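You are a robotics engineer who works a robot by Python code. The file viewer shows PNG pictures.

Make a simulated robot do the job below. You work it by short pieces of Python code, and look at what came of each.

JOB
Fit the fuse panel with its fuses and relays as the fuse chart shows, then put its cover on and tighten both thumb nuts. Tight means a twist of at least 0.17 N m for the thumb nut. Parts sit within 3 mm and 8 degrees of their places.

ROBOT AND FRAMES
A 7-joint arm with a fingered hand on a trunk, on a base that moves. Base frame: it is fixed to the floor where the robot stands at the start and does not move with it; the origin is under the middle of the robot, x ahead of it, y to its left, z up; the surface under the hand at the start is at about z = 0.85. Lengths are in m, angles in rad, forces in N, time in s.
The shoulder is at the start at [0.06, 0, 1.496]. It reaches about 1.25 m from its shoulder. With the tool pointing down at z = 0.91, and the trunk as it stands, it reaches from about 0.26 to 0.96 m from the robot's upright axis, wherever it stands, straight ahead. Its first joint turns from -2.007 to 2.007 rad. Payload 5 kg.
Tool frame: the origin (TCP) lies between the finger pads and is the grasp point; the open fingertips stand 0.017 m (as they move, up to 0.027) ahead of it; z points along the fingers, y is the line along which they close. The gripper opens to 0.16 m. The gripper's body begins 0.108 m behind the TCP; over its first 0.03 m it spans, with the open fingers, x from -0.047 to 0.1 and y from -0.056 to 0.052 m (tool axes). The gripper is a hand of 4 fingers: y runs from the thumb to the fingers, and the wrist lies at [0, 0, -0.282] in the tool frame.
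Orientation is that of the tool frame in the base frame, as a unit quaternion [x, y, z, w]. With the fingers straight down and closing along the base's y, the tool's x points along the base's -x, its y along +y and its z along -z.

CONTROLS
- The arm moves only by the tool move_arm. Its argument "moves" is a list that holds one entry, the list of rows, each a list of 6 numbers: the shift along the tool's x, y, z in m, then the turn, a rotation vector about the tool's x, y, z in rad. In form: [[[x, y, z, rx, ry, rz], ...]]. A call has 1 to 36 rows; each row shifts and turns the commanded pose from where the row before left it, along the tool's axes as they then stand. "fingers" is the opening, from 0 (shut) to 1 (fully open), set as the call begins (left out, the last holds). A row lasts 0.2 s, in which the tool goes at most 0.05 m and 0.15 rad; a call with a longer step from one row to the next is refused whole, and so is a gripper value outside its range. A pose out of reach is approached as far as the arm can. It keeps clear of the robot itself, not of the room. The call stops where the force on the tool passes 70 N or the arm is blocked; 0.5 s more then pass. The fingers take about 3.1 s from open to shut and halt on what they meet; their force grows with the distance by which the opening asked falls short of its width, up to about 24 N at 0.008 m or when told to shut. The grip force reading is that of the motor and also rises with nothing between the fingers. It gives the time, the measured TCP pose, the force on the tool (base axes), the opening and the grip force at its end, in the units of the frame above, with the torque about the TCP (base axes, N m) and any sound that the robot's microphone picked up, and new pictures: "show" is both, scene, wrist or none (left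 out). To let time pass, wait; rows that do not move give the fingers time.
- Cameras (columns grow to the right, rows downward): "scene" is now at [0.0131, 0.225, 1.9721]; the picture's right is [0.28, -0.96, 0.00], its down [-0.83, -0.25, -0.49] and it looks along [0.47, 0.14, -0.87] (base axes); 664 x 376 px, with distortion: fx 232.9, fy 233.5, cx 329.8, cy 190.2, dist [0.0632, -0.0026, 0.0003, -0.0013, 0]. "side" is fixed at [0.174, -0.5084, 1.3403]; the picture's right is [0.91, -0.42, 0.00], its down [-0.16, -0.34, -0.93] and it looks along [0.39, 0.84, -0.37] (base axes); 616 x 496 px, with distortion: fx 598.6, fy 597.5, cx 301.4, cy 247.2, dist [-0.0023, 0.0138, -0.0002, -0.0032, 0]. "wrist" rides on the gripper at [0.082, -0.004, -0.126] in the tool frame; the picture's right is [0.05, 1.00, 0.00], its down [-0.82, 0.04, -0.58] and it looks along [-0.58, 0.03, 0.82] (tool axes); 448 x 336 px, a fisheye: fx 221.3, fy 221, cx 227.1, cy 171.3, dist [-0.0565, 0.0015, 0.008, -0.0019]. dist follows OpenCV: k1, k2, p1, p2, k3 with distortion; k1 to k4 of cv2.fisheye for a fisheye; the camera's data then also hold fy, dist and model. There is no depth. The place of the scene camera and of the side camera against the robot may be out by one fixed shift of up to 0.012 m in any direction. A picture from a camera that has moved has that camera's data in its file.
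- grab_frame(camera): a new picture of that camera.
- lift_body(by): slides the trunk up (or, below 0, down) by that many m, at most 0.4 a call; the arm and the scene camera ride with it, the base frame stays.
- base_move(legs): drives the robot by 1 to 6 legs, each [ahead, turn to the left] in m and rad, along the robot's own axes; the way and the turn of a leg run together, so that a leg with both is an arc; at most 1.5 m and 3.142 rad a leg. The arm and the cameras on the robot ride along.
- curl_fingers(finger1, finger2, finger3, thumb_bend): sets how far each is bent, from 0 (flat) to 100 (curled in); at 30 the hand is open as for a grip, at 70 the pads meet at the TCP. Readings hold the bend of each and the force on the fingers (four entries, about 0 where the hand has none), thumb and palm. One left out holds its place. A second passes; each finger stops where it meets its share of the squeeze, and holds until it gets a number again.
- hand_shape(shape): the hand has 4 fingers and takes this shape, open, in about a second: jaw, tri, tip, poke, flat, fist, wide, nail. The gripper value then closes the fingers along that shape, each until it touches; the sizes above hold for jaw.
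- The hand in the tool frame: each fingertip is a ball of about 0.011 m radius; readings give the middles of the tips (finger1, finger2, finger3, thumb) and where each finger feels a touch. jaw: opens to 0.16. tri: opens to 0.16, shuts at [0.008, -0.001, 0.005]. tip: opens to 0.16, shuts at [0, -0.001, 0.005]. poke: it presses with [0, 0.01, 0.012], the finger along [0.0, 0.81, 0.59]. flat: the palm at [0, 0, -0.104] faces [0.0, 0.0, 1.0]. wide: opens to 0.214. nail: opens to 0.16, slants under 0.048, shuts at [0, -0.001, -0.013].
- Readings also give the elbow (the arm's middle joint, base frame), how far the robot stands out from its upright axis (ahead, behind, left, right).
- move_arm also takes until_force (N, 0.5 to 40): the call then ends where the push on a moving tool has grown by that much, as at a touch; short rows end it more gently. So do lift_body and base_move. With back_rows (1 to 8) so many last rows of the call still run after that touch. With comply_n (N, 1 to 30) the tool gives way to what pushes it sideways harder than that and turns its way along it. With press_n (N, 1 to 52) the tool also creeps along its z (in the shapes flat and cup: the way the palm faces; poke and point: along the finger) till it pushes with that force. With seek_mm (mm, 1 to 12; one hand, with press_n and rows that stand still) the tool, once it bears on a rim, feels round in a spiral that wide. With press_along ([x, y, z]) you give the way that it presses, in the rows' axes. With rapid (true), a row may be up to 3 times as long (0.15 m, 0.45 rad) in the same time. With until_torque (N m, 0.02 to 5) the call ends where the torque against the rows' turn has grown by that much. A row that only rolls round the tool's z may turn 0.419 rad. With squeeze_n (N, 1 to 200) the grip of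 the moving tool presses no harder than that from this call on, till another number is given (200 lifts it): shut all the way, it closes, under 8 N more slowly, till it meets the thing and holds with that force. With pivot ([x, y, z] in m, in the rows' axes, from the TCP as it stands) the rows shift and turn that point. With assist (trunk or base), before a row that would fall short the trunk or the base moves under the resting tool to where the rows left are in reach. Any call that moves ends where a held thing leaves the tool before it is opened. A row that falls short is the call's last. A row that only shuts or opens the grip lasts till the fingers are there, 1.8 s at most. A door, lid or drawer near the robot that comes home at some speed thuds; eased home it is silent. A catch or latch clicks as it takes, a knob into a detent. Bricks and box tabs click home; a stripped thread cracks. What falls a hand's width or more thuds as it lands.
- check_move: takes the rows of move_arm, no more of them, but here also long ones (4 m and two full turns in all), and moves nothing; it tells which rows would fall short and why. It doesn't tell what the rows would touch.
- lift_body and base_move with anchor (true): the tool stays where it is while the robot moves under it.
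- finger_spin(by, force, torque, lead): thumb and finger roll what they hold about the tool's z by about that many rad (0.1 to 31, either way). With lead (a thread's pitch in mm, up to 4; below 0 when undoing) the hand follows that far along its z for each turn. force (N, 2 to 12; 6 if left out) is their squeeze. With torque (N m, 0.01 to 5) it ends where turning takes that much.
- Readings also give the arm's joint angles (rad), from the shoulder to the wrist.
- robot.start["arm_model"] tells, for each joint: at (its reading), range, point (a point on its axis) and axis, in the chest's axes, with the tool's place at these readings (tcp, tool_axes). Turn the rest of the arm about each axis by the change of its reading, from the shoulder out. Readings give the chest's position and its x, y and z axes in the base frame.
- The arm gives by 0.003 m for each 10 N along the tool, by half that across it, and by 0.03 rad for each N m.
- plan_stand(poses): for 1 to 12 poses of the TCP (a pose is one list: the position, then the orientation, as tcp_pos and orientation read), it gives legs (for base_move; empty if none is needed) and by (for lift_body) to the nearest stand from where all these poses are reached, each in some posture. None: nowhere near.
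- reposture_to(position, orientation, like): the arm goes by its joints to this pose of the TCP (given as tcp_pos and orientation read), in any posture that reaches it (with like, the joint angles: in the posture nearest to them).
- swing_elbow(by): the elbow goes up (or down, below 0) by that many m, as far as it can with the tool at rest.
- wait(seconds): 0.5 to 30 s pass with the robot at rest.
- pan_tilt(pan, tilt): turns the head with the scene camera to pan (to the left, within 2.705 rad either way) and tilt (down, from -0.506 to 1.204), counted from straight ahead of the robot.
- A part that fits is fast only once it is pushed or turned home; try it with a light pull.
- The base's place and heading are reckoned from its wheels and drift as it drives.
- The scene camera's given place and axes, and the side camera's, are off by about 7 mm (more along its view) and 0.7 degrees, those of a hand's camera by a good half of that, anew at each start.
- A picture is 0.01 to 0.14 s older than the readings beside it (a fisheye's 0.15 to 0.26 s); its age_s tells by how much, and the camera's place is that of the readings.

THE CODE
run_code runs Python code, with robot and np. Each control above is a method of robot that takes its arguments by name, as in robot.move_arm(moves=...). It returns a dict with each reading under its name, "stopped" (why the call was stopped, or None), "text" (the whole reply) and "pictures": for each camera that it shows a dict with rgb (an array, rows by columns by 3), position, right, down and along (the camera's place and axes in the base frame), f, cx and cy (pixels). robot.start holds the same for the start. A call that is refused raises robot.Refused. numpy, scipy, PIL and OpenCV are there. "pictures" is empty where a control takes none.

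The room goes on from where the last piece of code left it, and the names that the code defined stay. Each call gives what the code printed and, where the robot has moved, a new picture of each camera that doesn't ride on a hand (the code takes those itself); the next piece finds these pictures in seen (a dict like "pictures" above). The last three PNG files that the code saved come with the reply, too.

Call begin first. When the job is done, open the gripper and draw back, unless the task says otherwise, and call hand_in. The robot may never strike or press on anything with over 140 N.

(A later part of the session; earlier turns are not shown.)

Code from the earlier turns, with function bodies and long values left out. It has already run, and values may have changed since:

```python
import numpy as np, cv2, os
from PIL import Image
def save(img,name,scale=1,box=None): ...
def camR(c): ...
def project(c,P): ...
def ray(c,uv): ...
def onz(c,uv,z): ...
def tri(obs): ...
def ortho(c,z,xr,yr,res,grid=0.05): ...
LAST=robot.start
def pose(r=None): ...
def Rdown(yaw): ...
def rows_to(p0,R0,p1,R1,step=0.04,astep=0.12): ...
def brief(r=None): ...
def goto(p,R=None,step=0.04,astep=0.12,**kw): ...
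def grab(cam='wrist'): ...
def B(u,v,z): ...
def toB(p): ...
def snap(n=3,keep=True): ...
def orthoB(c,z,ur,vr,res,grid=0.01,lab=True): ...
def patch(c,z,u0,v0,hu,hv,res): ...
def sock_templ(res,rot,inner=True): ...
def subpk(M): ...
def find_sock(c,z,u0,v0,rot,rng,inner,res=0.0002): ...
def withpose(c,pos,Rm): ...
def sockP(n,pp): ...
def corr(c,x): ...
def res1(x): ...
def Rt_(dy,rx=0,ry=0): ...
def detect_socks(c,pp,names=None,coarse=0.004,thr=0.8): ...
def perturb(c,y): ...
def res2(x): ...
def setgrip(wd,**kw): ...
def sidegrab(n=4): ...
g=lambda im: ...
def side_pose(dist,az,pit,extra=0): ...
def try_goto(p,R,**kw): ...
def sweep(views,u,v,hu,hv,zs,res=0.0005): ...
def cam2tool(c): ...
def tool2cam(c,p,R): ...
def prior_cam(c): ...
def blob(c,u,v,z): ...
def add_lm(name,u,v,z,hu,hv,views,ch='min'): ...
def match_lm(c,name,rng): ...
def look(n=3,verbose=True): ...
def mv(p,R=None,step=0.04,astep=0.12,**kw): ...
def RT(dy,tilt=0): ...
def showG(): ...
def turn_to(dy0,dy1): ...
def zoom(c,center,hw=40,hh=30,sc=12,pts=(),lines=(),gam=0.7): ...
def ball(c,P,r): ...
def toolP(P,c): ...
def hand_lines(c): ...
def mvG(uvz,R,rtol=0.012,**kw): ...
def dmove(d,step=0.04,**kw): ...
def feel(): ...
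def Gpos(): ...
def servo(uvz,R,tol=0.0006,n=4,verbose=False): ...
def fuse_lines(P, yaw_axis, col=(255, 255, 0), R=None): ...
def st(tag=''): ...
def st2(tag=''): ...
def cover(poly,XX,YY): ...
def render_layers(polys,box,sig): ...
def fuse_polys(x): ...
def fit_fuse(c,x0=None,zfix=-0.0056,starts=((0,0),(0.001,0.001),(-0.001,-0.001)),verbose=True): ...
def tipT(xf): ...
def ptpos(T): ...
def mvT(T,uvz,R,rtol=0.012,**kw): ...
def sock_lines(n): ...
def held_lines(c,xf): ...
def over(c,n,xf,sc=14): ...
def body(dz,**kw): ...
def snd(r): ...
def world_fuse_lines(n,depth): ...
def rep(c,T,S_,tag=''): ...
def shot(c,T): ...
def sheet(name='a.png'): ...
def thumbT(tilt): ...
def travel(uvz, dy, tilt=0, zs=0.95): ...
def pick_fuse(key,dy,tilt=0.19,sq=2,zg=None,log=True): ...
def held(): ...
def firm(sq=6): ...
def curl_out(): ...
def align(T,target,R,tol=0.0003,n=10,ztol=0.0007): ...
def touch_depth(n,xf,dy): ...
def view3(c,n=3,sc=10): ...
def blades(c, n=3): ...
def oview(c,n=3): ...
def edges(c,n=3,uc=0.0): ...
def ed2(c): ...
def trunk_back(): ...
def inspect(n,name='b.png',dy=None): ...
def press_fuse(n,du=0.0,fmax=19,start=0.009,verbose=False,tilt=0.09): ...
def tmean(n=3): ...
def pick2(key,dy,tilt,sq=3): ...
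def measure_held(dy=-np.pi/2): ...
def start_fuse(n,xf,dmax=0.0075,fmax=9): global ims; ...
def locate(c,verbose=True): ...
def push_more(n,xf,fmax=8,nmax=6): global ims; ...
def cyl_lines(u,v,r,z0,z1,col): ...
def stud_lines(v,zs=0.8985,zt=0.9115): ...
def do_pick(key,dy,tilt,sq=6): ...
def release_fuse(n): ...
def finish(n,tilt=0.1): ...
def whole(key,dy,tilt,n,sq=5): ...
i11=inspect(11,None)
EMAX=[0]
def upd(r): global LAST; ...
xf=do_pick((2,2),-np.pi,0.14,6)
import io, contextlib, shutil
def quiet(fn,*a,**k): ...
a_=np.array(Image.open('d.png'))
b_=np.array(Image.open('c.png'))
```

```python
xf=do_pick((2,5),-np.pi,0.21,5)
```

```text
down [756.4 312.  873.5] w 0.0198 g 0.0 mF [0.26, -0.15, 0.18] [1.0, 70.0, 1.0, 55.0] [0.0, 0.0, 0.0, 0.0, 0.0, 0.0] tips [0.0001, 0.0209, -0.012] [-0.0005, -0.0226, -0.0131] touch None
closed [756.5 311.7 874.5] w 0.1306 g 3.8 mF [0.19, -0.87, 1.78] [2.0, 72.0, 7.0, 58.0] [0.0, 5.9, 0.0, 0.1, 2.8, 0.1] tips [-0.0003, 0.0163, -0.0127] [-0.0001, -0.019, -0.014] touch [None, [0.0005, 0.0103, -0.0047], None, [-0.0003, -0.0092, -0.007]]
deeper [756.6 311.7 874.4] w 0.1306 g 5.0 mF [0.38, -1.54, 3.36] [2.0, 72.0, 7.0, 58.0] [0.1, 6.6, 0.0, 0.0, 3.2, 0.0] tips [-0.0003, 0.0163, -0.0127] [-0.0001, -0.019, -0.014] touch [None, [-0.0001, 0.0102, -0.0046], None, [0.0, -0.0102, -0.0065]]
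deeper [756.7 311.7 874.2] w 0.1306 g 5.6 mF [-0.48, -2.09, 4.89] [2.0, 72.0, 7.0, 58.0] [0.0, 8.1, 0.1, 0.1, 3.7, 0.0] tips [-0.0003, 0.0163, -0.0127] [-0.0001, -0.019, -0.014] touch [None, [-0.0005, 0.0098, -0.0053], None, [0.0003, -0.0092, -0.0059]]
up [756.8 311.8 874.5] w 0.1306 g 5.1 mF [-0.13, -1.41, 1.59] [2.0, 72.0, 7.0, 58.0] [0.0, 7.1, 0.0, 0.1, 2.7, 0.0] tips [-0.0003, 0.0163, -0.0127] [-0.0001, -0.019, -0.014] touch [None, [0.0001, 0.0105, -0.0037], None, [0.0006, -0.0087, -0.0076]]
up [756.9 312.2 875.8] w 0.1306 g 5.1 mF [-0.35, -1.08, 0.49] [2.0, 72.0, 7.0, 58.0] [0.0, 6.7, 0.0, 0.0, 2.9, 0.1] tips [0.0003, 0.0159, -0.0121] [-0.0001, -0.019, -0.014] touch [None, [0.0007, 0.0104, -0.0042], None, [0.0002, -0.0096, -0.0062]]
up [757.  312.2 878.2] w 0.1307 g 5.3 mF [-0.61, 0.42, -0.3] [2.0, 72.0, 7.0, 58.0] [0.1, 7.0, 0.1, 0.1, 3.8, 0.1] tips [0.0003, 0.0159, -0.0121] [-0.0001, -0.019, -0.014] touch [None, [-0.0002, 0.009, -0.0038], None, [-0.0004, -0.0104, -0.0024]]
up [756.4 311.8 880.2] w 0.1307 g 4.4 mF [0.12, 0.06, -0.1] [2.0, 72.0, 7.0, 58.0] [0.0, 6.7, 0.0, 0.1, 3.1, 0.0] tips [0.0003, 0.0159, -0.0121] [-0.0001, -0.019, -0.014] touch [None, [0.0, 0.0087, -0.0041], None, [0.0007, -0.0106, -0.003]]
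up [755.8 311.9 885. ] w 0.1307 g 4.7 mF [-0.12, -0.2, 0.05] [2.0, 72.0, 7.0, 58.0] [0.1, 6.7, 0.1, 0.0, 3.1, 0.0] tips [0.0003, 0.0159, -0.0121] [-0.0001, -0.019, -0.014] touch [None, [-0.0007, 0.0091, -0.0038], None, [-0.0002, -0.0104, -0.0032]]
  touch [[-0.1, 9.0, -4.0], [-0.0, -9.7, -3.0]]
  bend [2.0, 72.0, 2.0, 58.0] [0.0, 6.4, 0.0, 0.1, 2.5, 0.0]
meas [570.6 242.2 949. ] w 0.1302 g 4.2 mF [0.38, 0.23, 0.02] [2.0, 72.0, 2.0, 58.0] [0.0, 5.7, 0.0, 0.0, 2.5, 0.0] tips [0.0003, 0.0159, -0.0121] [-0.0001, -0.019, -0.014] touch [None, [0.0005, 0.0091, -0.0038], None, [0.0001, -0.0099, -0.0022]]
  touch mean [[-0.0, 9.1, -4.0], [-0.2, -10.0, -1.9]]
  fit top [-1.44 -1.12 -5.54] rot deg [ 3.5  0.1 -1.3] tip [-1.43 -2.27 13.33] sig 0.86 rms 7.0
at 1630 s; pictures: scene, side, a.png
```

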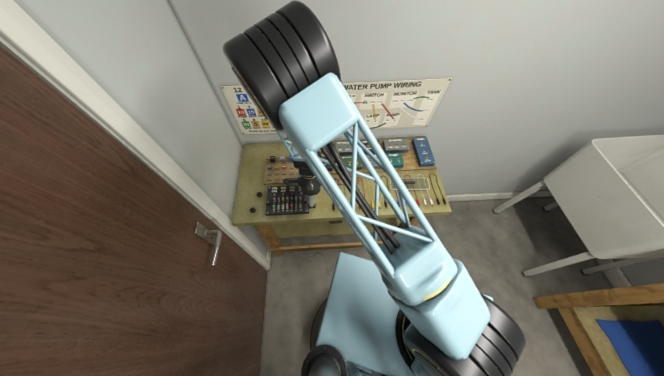

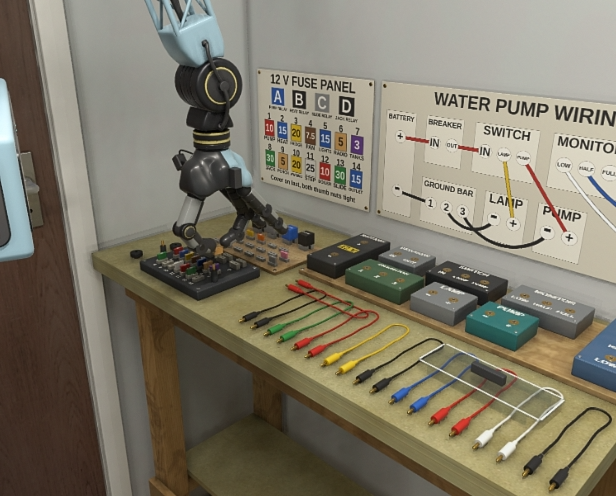

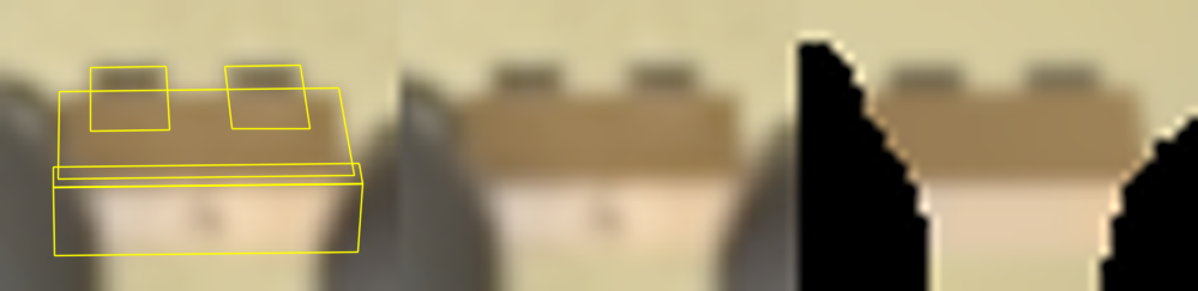

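```python
d_,F=start_fuse(9,xf,dmax=0.0048,fmax=5.5)
print(d_,F)
```

```text
aligned in 1 [-0.22  0.11 -0.22]
 [ 0.03 -0.25  1.13] F [-0.3 -0.3  0.2] ff 5.5 2.5 touch ([-0.0005, 0.0084, -0.0036], [-0.0001, -0.0099, -0.0014]) tips [0.0159, -0.0121] [-0.019, -0.014] []
 [ 0.13  0.2  -0.17] F [-0.1 -0.   0.1] ff 5.5 2.4 touch ([0.0002, 0.0097, -0.0043], [0.0001, -0.0097, -0.0014]) tips [0.0159, -0.0121] [-0.019, -0.014] []
 [ 0.27  0.35 -1.24] F [ 0.1 -0.7  0.3] ff 8.7 2.1 touch ([0.0014, 0.0085, -0.0044], [-0.0007, -0.0106, -0.0018]) tips [0.0159, -0.0121] [-0.019, -0.014] []
 [ 0.25  0.35 -1.23] F [-0.  -0.3  0.4] ff 7.9 1.2 touch ([0.0004, 0.009, -0.0032], [0.0006, -0.0094, -0.0037]) tips [0.0159, -0.0121] [-0.018, -0.0155] []
 [-0.15  0.21 -2.29] F [ 0.7 -0.1  2.7] ff 3.1 1.9 touch ([-0.0016, 0.0097, -0.0037], [0.0003, -0.0091, -0.0034]) tips [0.0159, -0.0121] [-0.018, -0.0155] []
 [ 0.13  0.59 -2.7 ] F [0.7 0.3 2.9] ff 3.4 1.7 touch ([-0.0009, 0.0092, -0.0041], [0.0, -0.0104, -0.0033]) tips [0.0159, -0.0121] [-0.018, -0.0155] []
 [ 0.42 -0.08 -3.71] F [1.8 0.3 3.3] ff 4.7 1.2 touch ([0.0004, 0.0108, -0.0044], [0.0, -0.0088, -0.0047]) tips [0.0167, -0.0119] [-0.018, -0.0155] []
 [ 0.37  0.16 -3.92] F [1.6 0.3 5.4] ff 6.0 1.7 touch ([-0.0011, 0.0103, -0.0047], [-0.0003, -0.0091, -0.0052]) tips [0.0167, -0.0119] [-0.018, -0.0155] []
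 [ 0.26  0.14 -4.31] F [0.4 0.2 6.3] ff 5.3 3.5 touch ([-0.0008, 0.0097, -0.0052], [0.0, -0.009, -0.0054]) tips [0.0167, -0.0119] [-0.018, -0.0155] []
  heard []
0.004314648887861261 6.31
at 1649 s; pictures: scene, side, b.png
```

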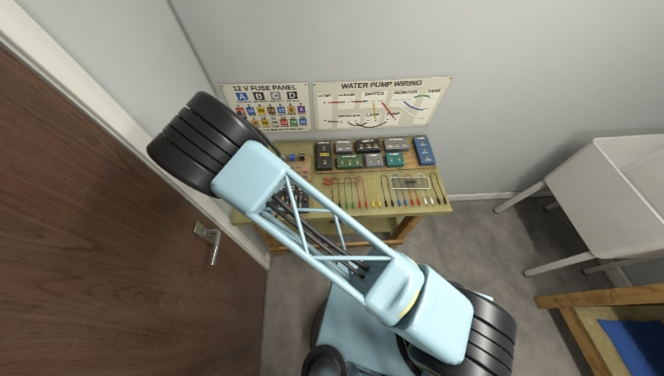

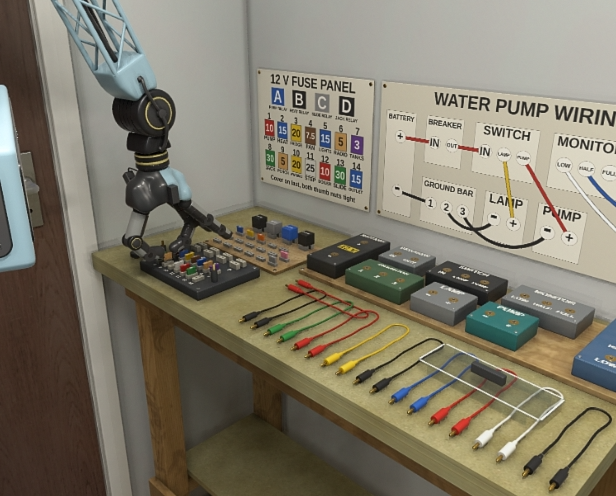

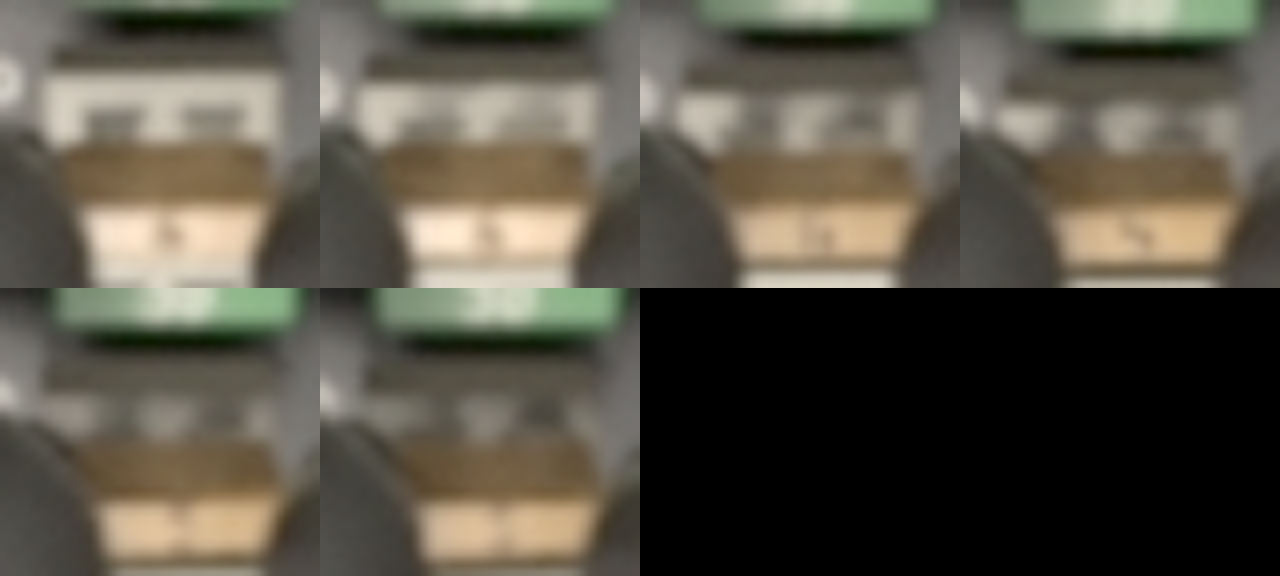

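```python
import inspect as _insp
finish(9,0.11)
```

```text
open [564.3 402.7 890.5] w 0.024 g 0.0 mF [0.01, -0.08, 0.24] [3.0, 69.0, 3.0, 54.0] [0.1, 0.0, 0.1, 0.0, 0.0, 0.1] tips [0.0004, 0.0227, -0.0113] [-0.0003, -0.0256, -0.014] touch None
  standing: foot,top (np.float64(1.3), np.float64(2.8))
  aligned in 1 [ 0.28  0.3  -0.13]
  press 7.4:0.2 6.2:0.3 5.0:0.6 4.5:1.9 4.5:6.1 4.0:7.5 3.5:8.1 2.9:8.7 2.7:10.2 0.7:9.1* -0.5:9.8 -0.8:12.8 -1.1:14.4 -1.6:15.5 -1.6:18.0 -1.6:22.0
  heard ['heard: snap'] ff [0.1, 0.0, 0.1, 0.0, 22.1, 0.0] touch [None, None, None, [0.0004, -0.0209, -0.0034]]
at 1691 s; pictures: scene, side, c.png
```

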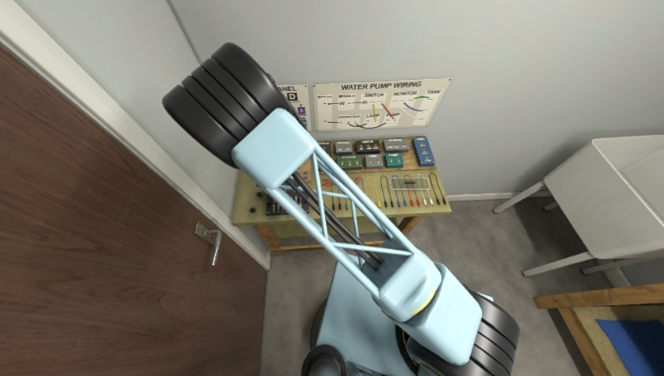

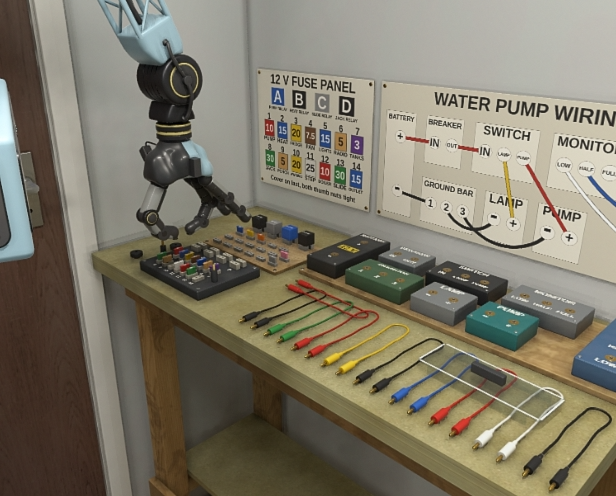

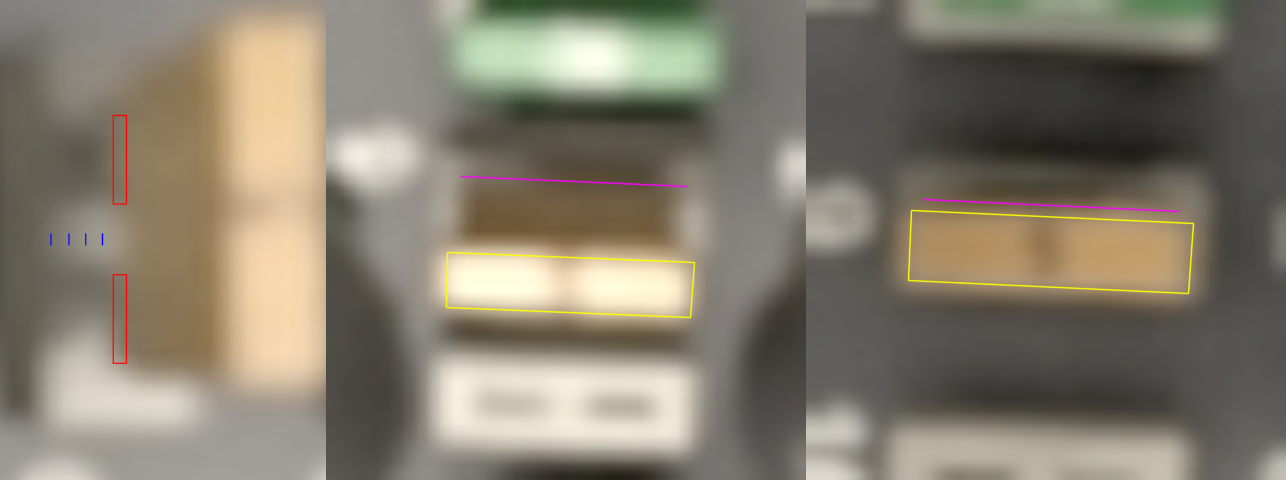

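```python
quiet(whole,(3,1),-np.pi-0.05,0.2,14,5)
```

```text
touch mean [[0.1, 10.1, -3.6], [-0.1, -8.5, -2.8]]
  fit top [-1.71  0.05 -5.63] rot deg [ 0.8 -1.3 -1.7] tip [-2.15 -0.21 13.26] sig 0.95 rms 5.9
  aligned in 8 [-0.02 -0.09  0.1 ]
  heard []
  standing: foot,top (np.float64(0.7), np.float64(2.8))
  aligned in 1 [-0.27  0.3   0.27]
  press 7.9:-0.0 6.7:0.2 5.6:0.3 5.1:2.4 5.1:4.8 4.1:6.2 4.0:8.4 3.2:8.9 3.0:10.3 0.4:8.5* 0.2:10.5 -0.3:12.3 -1.2:13.7 -0.8:17.2 -1.1:18.4 -1.2:21.0
  heard ['heard: snap'] ff [0.1, 0.0, 0.0, 0.0, 20.9, 0.0] touch [None, None, None, [-0.0004, -0.0221, -0.0035]]
at 1798 s; pictures: scene, side, a.png, b.png, c.png
```

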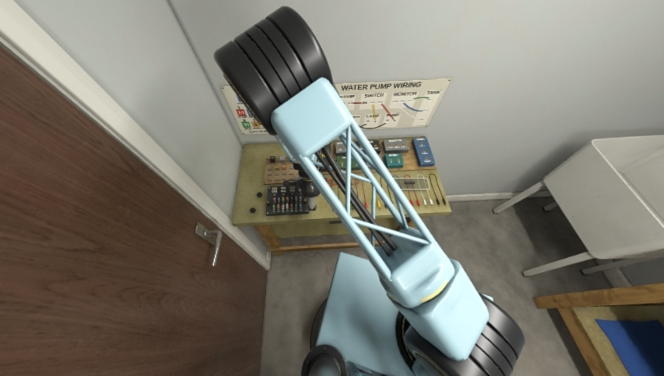

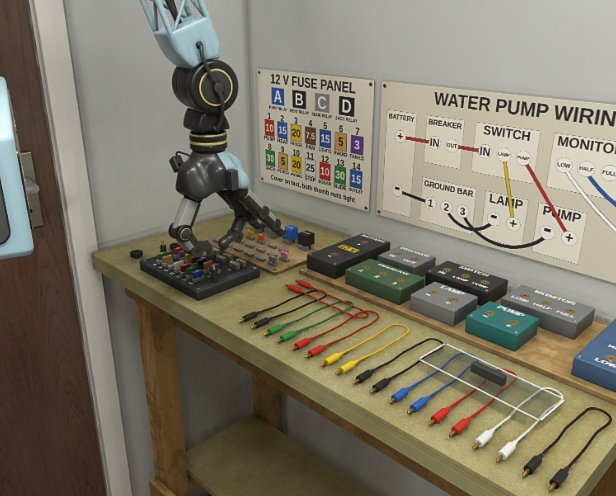

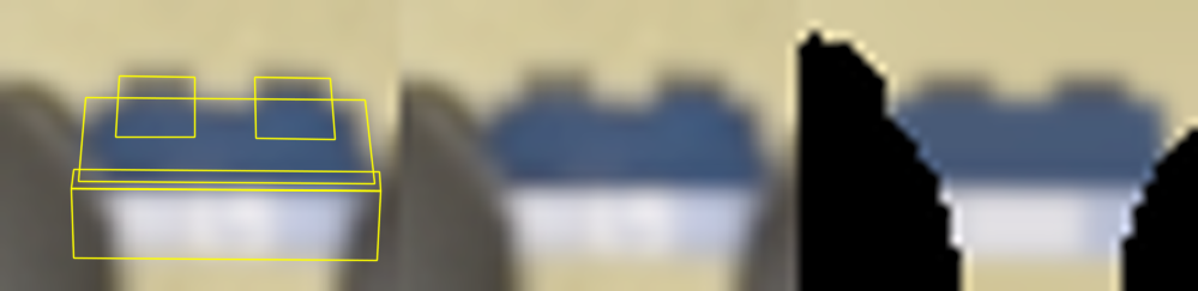

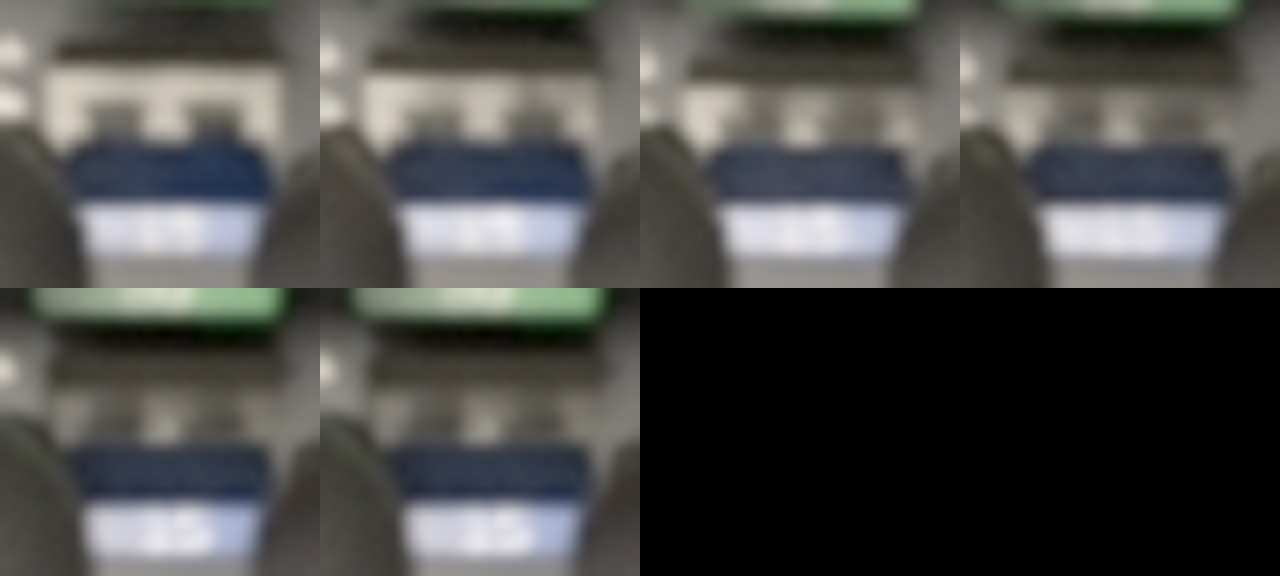

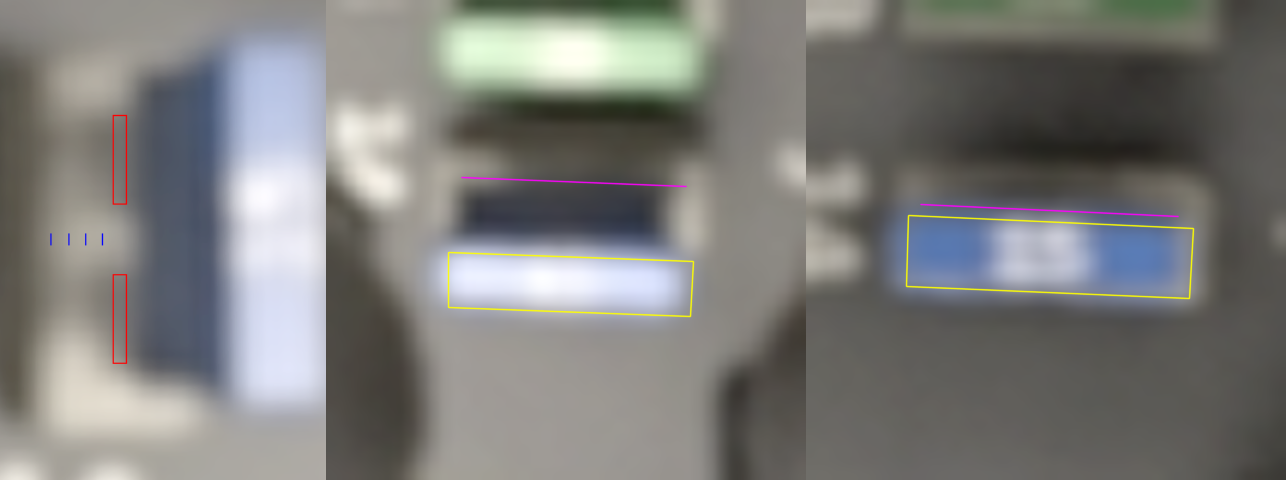

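```python
quiet(whole,(3,2),-np.pi-0.05,0.2,10,5)
```

```text
down [788.3 419.6 873.9] w 0.0193 g 0.0 mF [-0.09, -0.36, 0.12] [2.0, 70.0, 1.0, 56.0] [0.0, 0.0, 0.1, 0.0, 0.0, 0.1] tips [-0.0001, 0.021, -0.012] [-0.0003, -0.023, -0.0134] touch None
closed [787.9 419.4 874.6] w 0.1219 g 4.7 mF [1.27, -0.42, 2.08] [9.0, 72.0, 7.0, 58.0] [0.0, 6.5, 0.0, 0.0, 2.6, 0.0] tips [0.0006, 0.0172, -0.0115] [0.0005, -0.0191, -0.0139] touch [None, [-0.0004, 0.0101, -0.0039], None, [0.0007, -0.0088, -0.0081]]
deeper [788.  419.5 874.3] w 0.1217 g 4.9 mF [0.56, -0.9, 3.44] [9.0, 72.0, 7.0, 58.0] [0.1, 6.5, 0.0, 0.1, 2.5, 0.0] tips [0.0006, 0.0172, -0.0115] [0.0002, -0.0174, -0.014] touch [None, [0.0003, 0.0102, -0.0047], None, [0.0005, -0.0082, -0.0082]]
deeper [788.3 419.5 874.1] w 0.1217 g 4.6 mF [0.79, -1.32, 4.95] [9.0, 72.0, 7.0, 58.0] [0.1, 7.2, 0.1, 0.0, 2.7, 0.0] tips [0.0004, 0.0174, -0.0127] [0.0002, -0.0174, -0.014] touch [None, [0.0001, 0.01, -0.0052], None, [-0.0001, -0.0074, -0.0086]]
up [788.4 419.7 874.5] w 0.1216 g 4.0 mF [0.68, -0.83, 2.41] [9.0, 72.0, 7.0, 58.0] [0.0, 5.7, 0.0, 0.1, 1.9, 0.0] tips [0.0006, 0.0174, -0.0114] [0.0002, -0.0174, -0.014] touch [None, [-0.0002, 0.009, -0.0051], None, [-0.0008, -0.008, -0.0098]]
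up [787.9 419.7 876.5] w 0.1258 g 1.9 mF [0.03, 0.04, 0.04] [6.0, 72.0, 4.0, 58.0] [0.0, 2.4, 0.1, 0.1, 1.7, 0.1] tips [0.0006, 0.0174, -0.0114] [0.0002, -0.0174, -0.014] touch [None, [-0.0003, 0.0101, -0.0024], None, [0.0008, -0.0093, -0.0067]]
up [787.1 420.2 878.3] w 0.1254 g 1.7 mF [0.27, 0.21, 0.0] [6.0, 72.0, 4.0, 58.0] [0.1, 1.5, 0.0, 0.0, 1.6, 0.1] tips [0.0002, 0.0161, -0.0112] [0.0002, -0.0174, -0.014] touch [None, [-0.001, 0.0101, -0.0021], None, [-0.0002, -0.0088, -0.0032]]
up [788.5 419.9 880.5] w 0.1294 g 1.5 mF [-0.27, -0.27, 0.1] [3.0, 72.0, 2.0, 58.0] [0.1, 1.7, 0.1, 0.0, 1.7, 0.0] tips [0.0002, 0.0161, -0.0112] [0.0002, -0.0174, -0.014] touch [None, [-0.0011, 0.0098, -0.0013], None, [0.0003, -0.0088, -0.003]]
up [788.3 419.6 885.4] w 0.1294 g 1.6 mF [-0.23, 0.16, -0.23] [3.0, 72.0, 2.0, 58.0] [0.0, 1.8, 0.0, 0.0, 1.8, 0.0] tips [0.0002, 0.0161, -0.0112] [0.0002, -0.0174, -0.014] touch [None, [-0.0012, 0.0102, -0.0016], None, [0.0002, -0.0092, -0.0031]]
  touch [[-1.0, 10.1, -2.0], [0.3, -9.2, -3.2]]

Traceback (most recent call last):
  File "code82", line 1, in <module>
    quiet(whole,(3,2),-np.pi-0.05,0.2,10,5)
    ~~~~~^^^^^^^^^^^^^^^^^^^^^^^^^^^^^^^^^^
  File "code76", line 6, in quiet
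    with contextlib.redirect_stdout(buf): out=fn(*a,**k)
                                              ~~^^^^^^^^
  File "code71", line 3, in whole
    xf=do_pick(key,dy,tilt,sq)
  File "code67", line 5, in do_pick
    t_=tmean(4); assert t_[0][2]<-0.0024, 'shallow'
                        ^^^^^^^^^^^^^^^^
AssertionError: shallow
at 1829 s; pictures: scene, side
```

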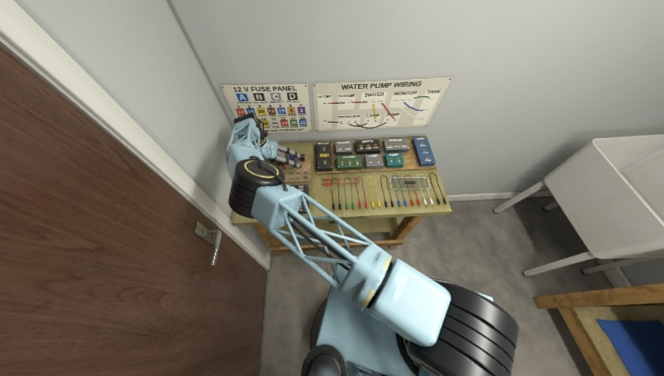

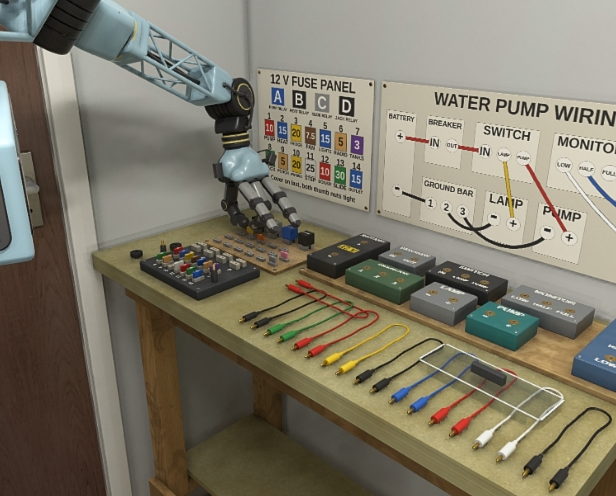

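```python
import inspect as _i
_src=__import__('inspect').getsource
for f in [whole,do_pick,pick2,measure_held,start_fuse,finish,release_fuse,press_fuse]:
    try: print(_src(f))
    except Exception as e: print(f,e)
c=look(1,True)
save(c['rgb'],'a.png',3)
print(tmean(4))
```

```text
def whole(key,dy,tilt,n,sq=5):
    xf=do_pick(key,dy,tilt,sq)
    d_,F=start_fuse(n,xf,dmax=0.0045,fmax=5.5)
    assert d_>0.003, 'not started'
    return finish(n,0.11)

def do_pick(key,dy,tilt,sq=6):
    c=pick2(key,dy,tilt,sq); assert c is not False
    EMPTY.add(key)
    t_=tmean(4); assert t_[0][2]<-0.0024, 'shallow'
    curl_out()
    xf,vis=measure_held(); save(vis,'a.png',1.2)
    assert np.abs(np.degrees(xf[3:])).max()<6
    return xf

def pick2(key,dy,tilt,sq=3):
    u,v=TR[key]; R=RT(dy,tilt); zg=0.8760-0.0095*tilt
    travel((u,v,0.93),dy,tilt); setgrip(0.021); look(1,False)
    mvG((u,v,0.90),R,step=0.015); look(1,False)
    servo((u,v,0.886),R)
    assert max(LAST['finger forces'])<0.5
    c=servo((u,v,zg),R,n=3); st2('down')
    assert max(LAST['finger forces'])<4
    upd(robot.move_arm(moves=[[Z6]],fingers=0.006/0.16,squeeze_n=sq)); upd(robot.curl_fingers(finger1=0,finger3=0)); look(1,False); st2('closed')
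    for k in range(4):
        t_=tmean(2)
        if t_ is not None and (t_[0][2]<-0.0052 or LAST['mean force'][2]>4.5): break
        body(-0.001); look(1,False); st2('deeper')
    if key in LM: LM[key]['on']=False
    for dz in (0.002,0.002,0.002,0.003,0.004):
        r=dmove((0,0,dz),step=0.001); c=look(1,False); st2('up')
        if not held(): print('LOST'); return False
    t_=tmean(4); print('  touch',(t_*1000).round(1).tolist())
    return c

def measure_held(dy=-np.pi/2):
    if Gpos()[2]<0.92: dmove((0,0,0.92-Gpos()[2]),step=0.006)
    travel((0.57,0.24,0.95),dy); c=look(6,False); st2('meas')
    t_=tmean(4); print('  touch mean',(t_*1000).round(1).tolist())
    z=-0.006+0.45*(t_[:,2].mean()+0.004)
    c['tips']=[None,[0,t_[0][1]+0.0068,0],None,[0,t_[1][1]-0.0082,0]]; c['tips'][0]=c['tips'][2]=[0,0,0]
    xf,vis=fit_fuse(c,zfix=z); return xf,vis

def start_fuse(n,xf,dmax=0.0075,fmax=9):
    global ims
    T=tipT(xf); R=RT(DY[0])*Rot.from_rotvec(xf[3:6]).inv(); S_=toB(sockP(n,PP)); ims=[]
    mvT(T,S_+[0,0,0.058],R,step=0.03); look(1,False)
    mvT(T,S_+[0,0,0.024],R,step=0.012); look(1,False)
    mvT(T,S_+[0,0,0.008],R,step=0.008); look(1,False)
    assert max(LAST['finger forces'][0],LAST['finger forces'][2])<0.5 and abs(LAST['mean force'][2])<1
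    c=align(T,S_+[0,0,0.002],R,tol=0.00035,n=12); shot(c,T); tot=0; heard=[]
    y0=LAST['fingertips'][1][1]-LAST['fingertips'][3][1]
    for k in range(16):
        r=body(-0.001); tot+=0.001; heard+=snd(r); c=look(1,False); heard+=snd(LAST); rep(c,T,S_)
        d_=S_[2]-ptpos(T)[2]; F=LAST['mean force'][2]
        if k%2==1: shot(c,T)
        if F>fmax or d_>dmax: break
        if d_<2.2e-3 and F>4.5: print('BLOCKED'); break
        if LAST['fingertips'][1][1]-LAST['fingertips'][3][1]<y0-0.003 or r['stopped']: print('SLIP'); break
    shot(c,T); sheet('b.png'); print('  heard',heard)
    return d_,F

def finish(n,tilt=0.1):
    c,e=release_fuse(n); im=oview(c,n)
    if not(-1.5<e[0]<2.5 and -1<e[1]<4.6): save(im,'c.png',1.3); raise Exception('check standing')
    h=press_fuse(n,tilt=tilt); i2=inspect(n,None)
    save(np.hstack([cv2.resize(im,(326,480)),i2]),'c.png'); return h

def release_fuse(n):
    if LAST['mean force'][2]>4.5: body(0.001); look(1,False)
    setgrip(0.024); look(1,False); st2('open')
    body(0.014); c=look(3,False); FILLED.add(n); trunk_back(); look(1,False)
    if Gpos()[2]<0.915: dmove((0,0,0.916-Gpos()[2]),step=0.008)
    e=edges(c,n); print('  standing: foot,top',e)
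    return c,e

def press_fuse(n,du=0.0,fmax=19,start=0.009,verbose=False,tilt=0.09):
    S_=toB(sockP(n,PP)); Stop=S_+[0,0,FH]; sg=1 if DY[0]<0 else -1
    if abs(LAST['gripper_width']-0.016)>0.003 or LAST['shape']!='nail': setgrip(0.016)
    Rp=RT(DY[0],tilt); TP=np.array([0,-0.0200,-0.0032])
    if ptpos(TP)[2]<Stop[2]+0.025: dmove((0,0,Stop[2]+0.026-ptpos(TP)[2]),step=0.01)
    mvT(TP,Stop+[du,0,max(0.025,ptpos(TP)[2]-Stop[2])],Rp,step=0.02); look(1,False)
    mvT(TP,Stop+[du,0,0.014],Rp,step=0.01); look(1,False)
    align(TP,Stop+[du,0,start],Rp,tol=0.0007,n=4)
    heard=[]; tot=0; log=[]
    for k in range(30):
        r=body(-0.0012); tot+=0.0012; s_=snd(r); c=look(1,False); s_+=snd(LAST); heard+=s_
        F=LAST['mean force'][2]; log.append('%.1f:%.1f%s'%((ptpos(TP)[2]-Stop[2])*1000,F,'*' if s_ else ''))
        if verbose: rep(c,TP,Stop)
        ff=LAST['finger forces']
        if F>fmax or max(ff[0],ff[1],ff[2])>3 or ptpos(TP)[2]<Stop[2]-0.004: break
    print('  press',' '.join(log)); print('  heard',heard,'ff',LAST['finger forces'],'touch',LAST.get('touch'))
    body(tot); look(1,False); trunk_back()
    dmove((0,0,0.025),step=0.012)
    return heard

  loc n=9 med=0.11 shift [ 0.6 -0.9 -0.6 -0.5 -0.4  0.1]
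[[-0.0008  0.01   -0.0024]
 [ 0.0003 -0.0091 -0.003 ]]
at 1832 s; pictures: scene, side, a.png
```

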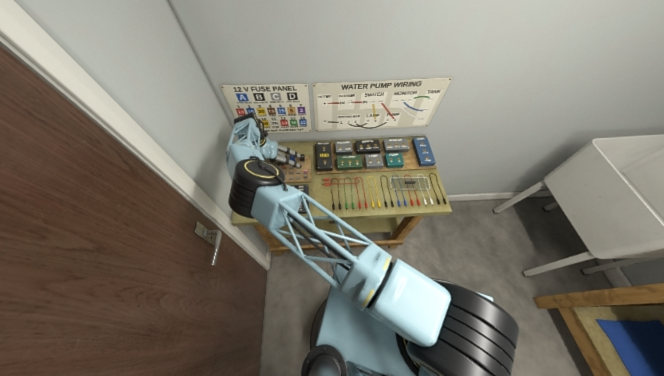

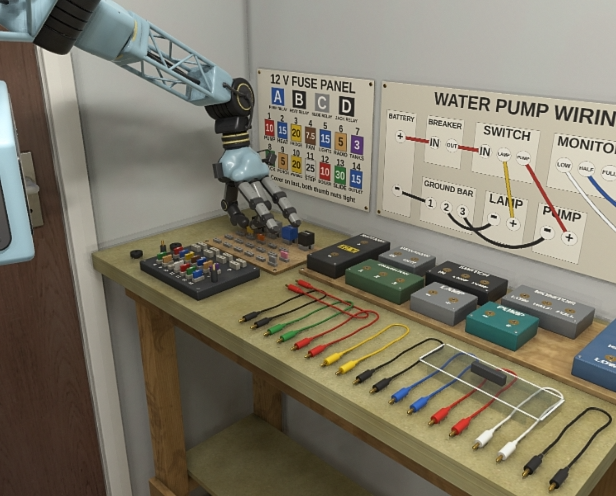

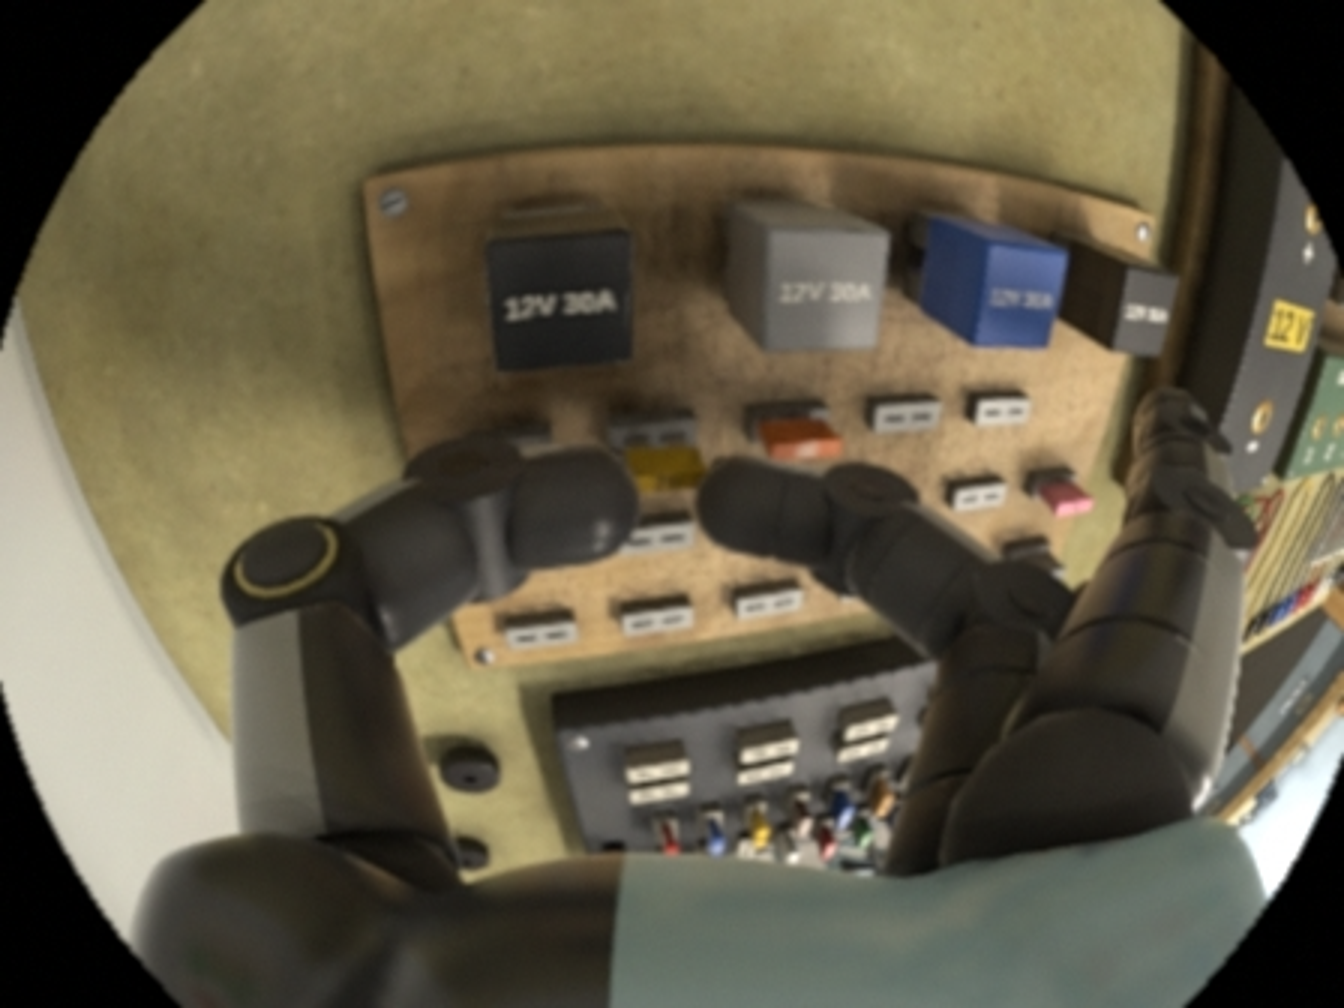

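```python
for f in [curl_out,held,tmean,travel,align,servo,look,mv,mvT,dmove,body,trunk_back,setgrip,RT,Gpos,ptpos,upd,st2,rep]:
    try: print(_src(f))
    except Exception as e: print(f,e)
c=look(3,False); save(c['rgb'],'a.png',10,(190,130,250,180))
```

```text
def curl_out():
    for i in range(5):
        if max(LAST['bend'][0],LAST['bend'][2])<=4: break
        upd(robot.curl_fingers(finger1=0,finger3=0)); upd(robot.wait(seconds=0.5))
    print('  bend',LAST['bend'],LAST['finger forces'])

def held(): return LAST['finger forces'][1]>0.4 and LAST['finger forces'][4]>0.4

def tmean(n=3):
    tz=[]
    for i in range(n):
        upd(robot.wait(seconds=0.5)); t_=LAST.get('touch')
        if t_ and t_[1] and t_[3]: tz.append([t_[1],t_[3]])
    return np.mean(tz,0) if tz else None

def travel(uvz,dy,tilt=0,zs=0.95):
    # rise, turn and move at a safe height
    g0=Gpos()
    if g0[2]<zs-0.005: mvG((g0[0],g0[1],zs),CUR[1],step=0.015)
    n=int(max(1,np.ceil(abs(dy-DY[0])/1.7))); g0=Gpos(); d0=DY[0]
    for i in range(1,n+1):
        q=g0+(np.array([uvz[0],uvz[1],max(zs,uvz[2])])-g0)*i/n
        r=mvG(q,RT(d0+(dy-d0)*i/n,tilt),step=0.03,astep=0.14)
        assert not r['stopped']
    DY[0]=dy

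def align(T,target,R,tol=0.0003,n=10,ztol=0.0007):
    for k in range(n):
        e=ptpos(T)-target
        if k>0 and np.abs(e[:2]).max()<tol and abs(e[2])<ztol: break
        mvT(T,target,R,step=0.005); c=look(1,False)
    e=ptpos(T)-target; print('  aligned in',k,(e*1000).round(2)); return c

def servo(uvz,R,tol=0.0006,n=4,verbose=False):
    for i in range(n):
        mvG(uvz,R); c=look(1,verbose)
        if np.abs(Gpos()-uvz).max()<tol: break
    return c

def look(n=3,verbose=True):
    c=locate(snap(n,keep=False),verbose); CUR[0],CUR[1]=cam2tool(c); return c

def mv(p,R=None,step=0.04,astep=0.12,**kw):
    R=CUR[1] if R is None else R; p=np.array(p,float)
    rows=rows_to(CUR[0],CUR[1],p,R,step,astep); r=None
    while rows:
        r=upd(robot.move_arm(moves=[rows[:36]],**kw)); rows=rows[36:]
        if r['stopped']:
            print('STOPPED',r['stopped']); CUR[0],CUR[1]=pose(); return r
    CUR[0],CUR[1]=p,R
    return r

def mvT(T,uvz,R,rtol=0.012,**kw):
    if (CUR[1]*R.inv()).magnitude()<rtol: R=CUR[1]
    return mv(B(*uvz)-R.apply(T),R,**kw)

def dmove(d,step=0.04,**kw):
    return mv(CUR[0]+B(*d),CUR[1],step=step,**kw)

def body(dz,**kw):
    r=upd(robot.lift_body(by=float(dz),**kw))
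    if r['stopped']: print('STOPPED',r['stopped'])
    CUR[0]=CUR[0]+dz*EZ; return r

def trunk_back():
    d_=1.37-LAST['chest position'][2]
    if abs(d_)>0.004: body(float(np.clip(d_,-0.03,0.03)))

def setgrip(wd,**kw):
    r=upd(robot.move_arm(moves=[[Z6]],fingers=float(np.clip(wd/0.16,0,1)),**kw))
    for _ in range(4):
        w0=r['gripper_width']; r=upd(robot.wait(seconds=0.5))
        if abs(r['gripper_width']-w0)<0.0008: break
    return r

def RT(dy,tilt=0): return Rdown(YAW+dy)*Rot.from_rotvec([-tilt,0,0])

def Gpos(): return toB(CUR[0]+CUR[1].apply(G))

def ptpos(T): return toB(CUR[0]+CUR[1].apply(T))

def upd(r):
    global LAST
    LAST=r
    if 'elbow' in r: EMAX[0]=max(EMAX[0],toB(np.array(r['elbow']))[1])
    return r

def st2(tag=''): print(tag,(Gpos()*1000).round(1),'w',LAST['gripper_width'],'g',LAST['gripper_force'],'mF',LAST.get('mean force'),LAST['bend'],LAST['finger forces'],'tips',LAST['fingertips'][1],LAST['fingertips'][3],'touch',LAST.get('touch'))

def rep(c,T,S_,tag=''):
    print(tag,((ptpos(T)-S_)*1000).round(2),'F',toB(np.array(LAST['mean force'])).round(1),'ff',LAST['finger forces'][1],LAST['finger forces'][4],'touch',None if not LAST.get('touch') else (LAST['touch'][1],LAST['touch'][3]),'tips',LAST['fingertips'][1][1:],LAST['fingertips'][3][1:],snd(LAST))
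at 1833 s; pictures: scene, side, a.png
```

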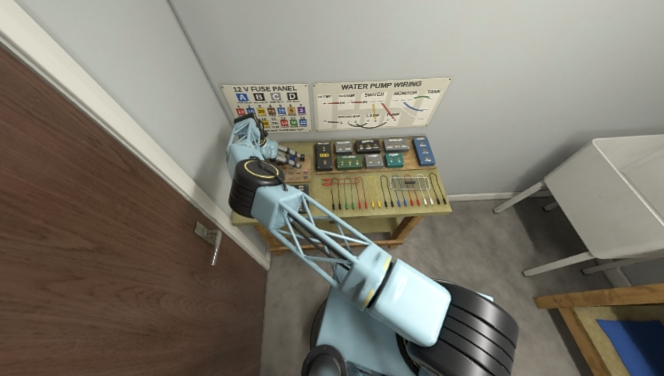

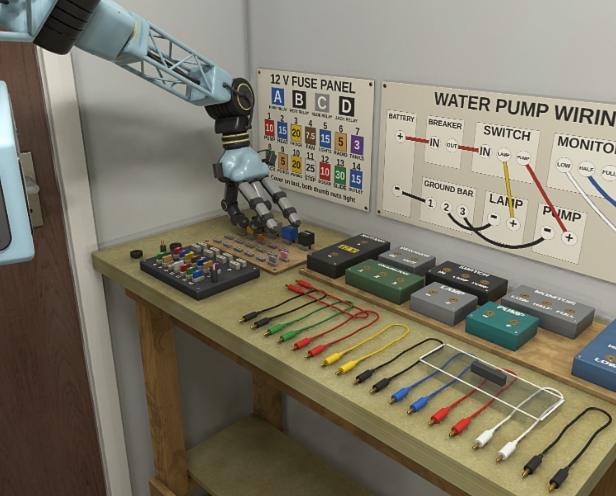

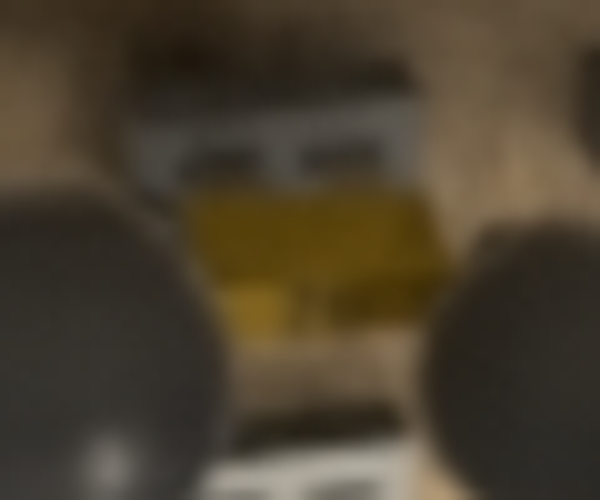

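```python
curl_out()
xf,vis=measure_held(); save(vis,'a.png',1.2)
print(np.degrees(xf[3:]))
```

```text
bend [3.0, 72.0, 2.0, 58.0] [0.0, 1.9, 0.0, 0.0, 1.8, 0.1]
meas [570.1 241.3 950.8] w 0.1293 g 1.7 mF [-0.12, -0.09, -0.31] [3.0, 72.0, 2.0, 58.0] [0.0, 1.3, 0.0, 0.1, 1.7, 0.0] tips [0.0002, 0.0161, -0.0112] [0.0002, -0.0174, -0.014] touch [None, [0.0, 0.0096, -0.0015], None, [-0.0002, -0.0095, -0.003]]
  touch mean [[-0.0, 9.7, -1.8], [0.1, -9.2, -2.6]]
  fit top [-0.34 -0.56 -5.19] rot deg [ 6.  -0.5 -0.3] tip [-0.49 -2.54 13.6 ] sig 0.93 rms 8.4
[ 6.0352 -0.46   -0.2691]
at 1841 s; pictures: scene, side, a.png
```

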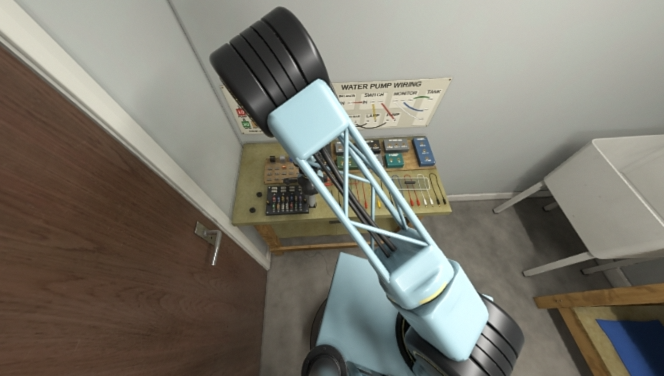

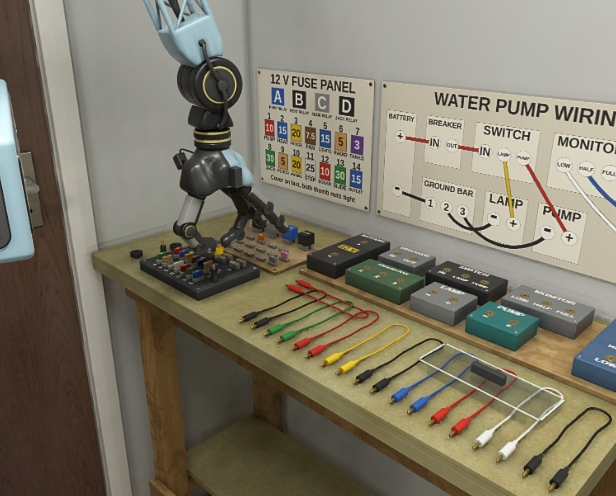

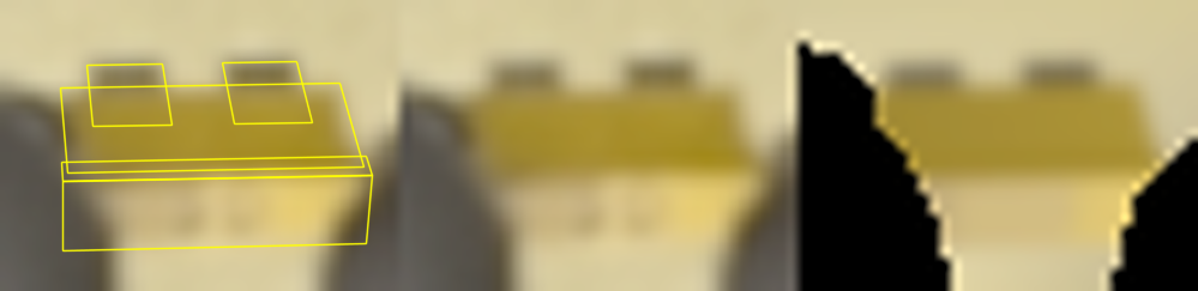

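```python
d_,F=start_fuse(10,xf,dmax=0.0043,fmax=4.5)
print(d_,F)
```

```text
aligned in 2 [ 0.12 -0.28 -0.29]
 [ 0.34 -0.08  0.41] F [-0.1 -0.1 -0. ] ff 1.7 2.5 touch ([0.0005, 0.0102, -0.0023], [0.0008, -0.0092, -0.0034]) tips [0.0161, -0.0112] [-0.0174, -0.014] []
 [ 0.5  -0.38 -0.13] F [-0.2  0.1  0.2] ff 1.1 1.9 touch ([-0.0002, 0.0104, -0.002], [-0.0006, -0.0086, -0.0025]) tips [0.0161, -0.0112] [-0.0174, -0.014] []
 [ 0.73 -0.09 -1.19] F [0.1 0.3 0.8] ff 1.9 1.2 touch ([0.0003, 0.0097, -0.003], [0.0004, -0.0092, -0.0036]) tips [0.0161, -0.0112] [-0.0174, -0.014] []
 [ 0.47 -0.11 -2.3 ] F [ 0.  -0.1  1.8] ff 1.7 0.4 touch ([0.0003, 0.0103, -0.0044], [-0.0002, -0.008, -0.0039]) tips [0.0147, -0.0135] [-0.0176, -0.0153] []
 [ 0.67 -0.14 -3.2 ] F [ 0.3 -0.2  2.3] ff 2.0 0.2 touch ([-0.0009, 0.0085, -0.0037], None) tips [0.0141, -0.0125] [-0.0176, -0.0153] []
 [ 0.75 -0.72 -3.45] F [0.3 0.4 3.1] ff 3.0 0.8 touch ([0.0022, 0.0081, -0.0042], [0.0001, -0.0085, -0.0039]) tips [0.0141, -0.0125] [-0.0176, -0.0153] []
 [ 0.72 -0.22 -3.93] F [-0.1 -0.   5. ] ff 4.2 1.7 touch ([0.0002, 0.0076, -0.0052], [-0.0002, -0.0083, -0.0033]) tips [0.0144, -0.0136] [-0.0176, -0.0153] []
  heard []
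0.003931623004460372 4.96
at 1858 s; pictures: scene, side, b.png
```

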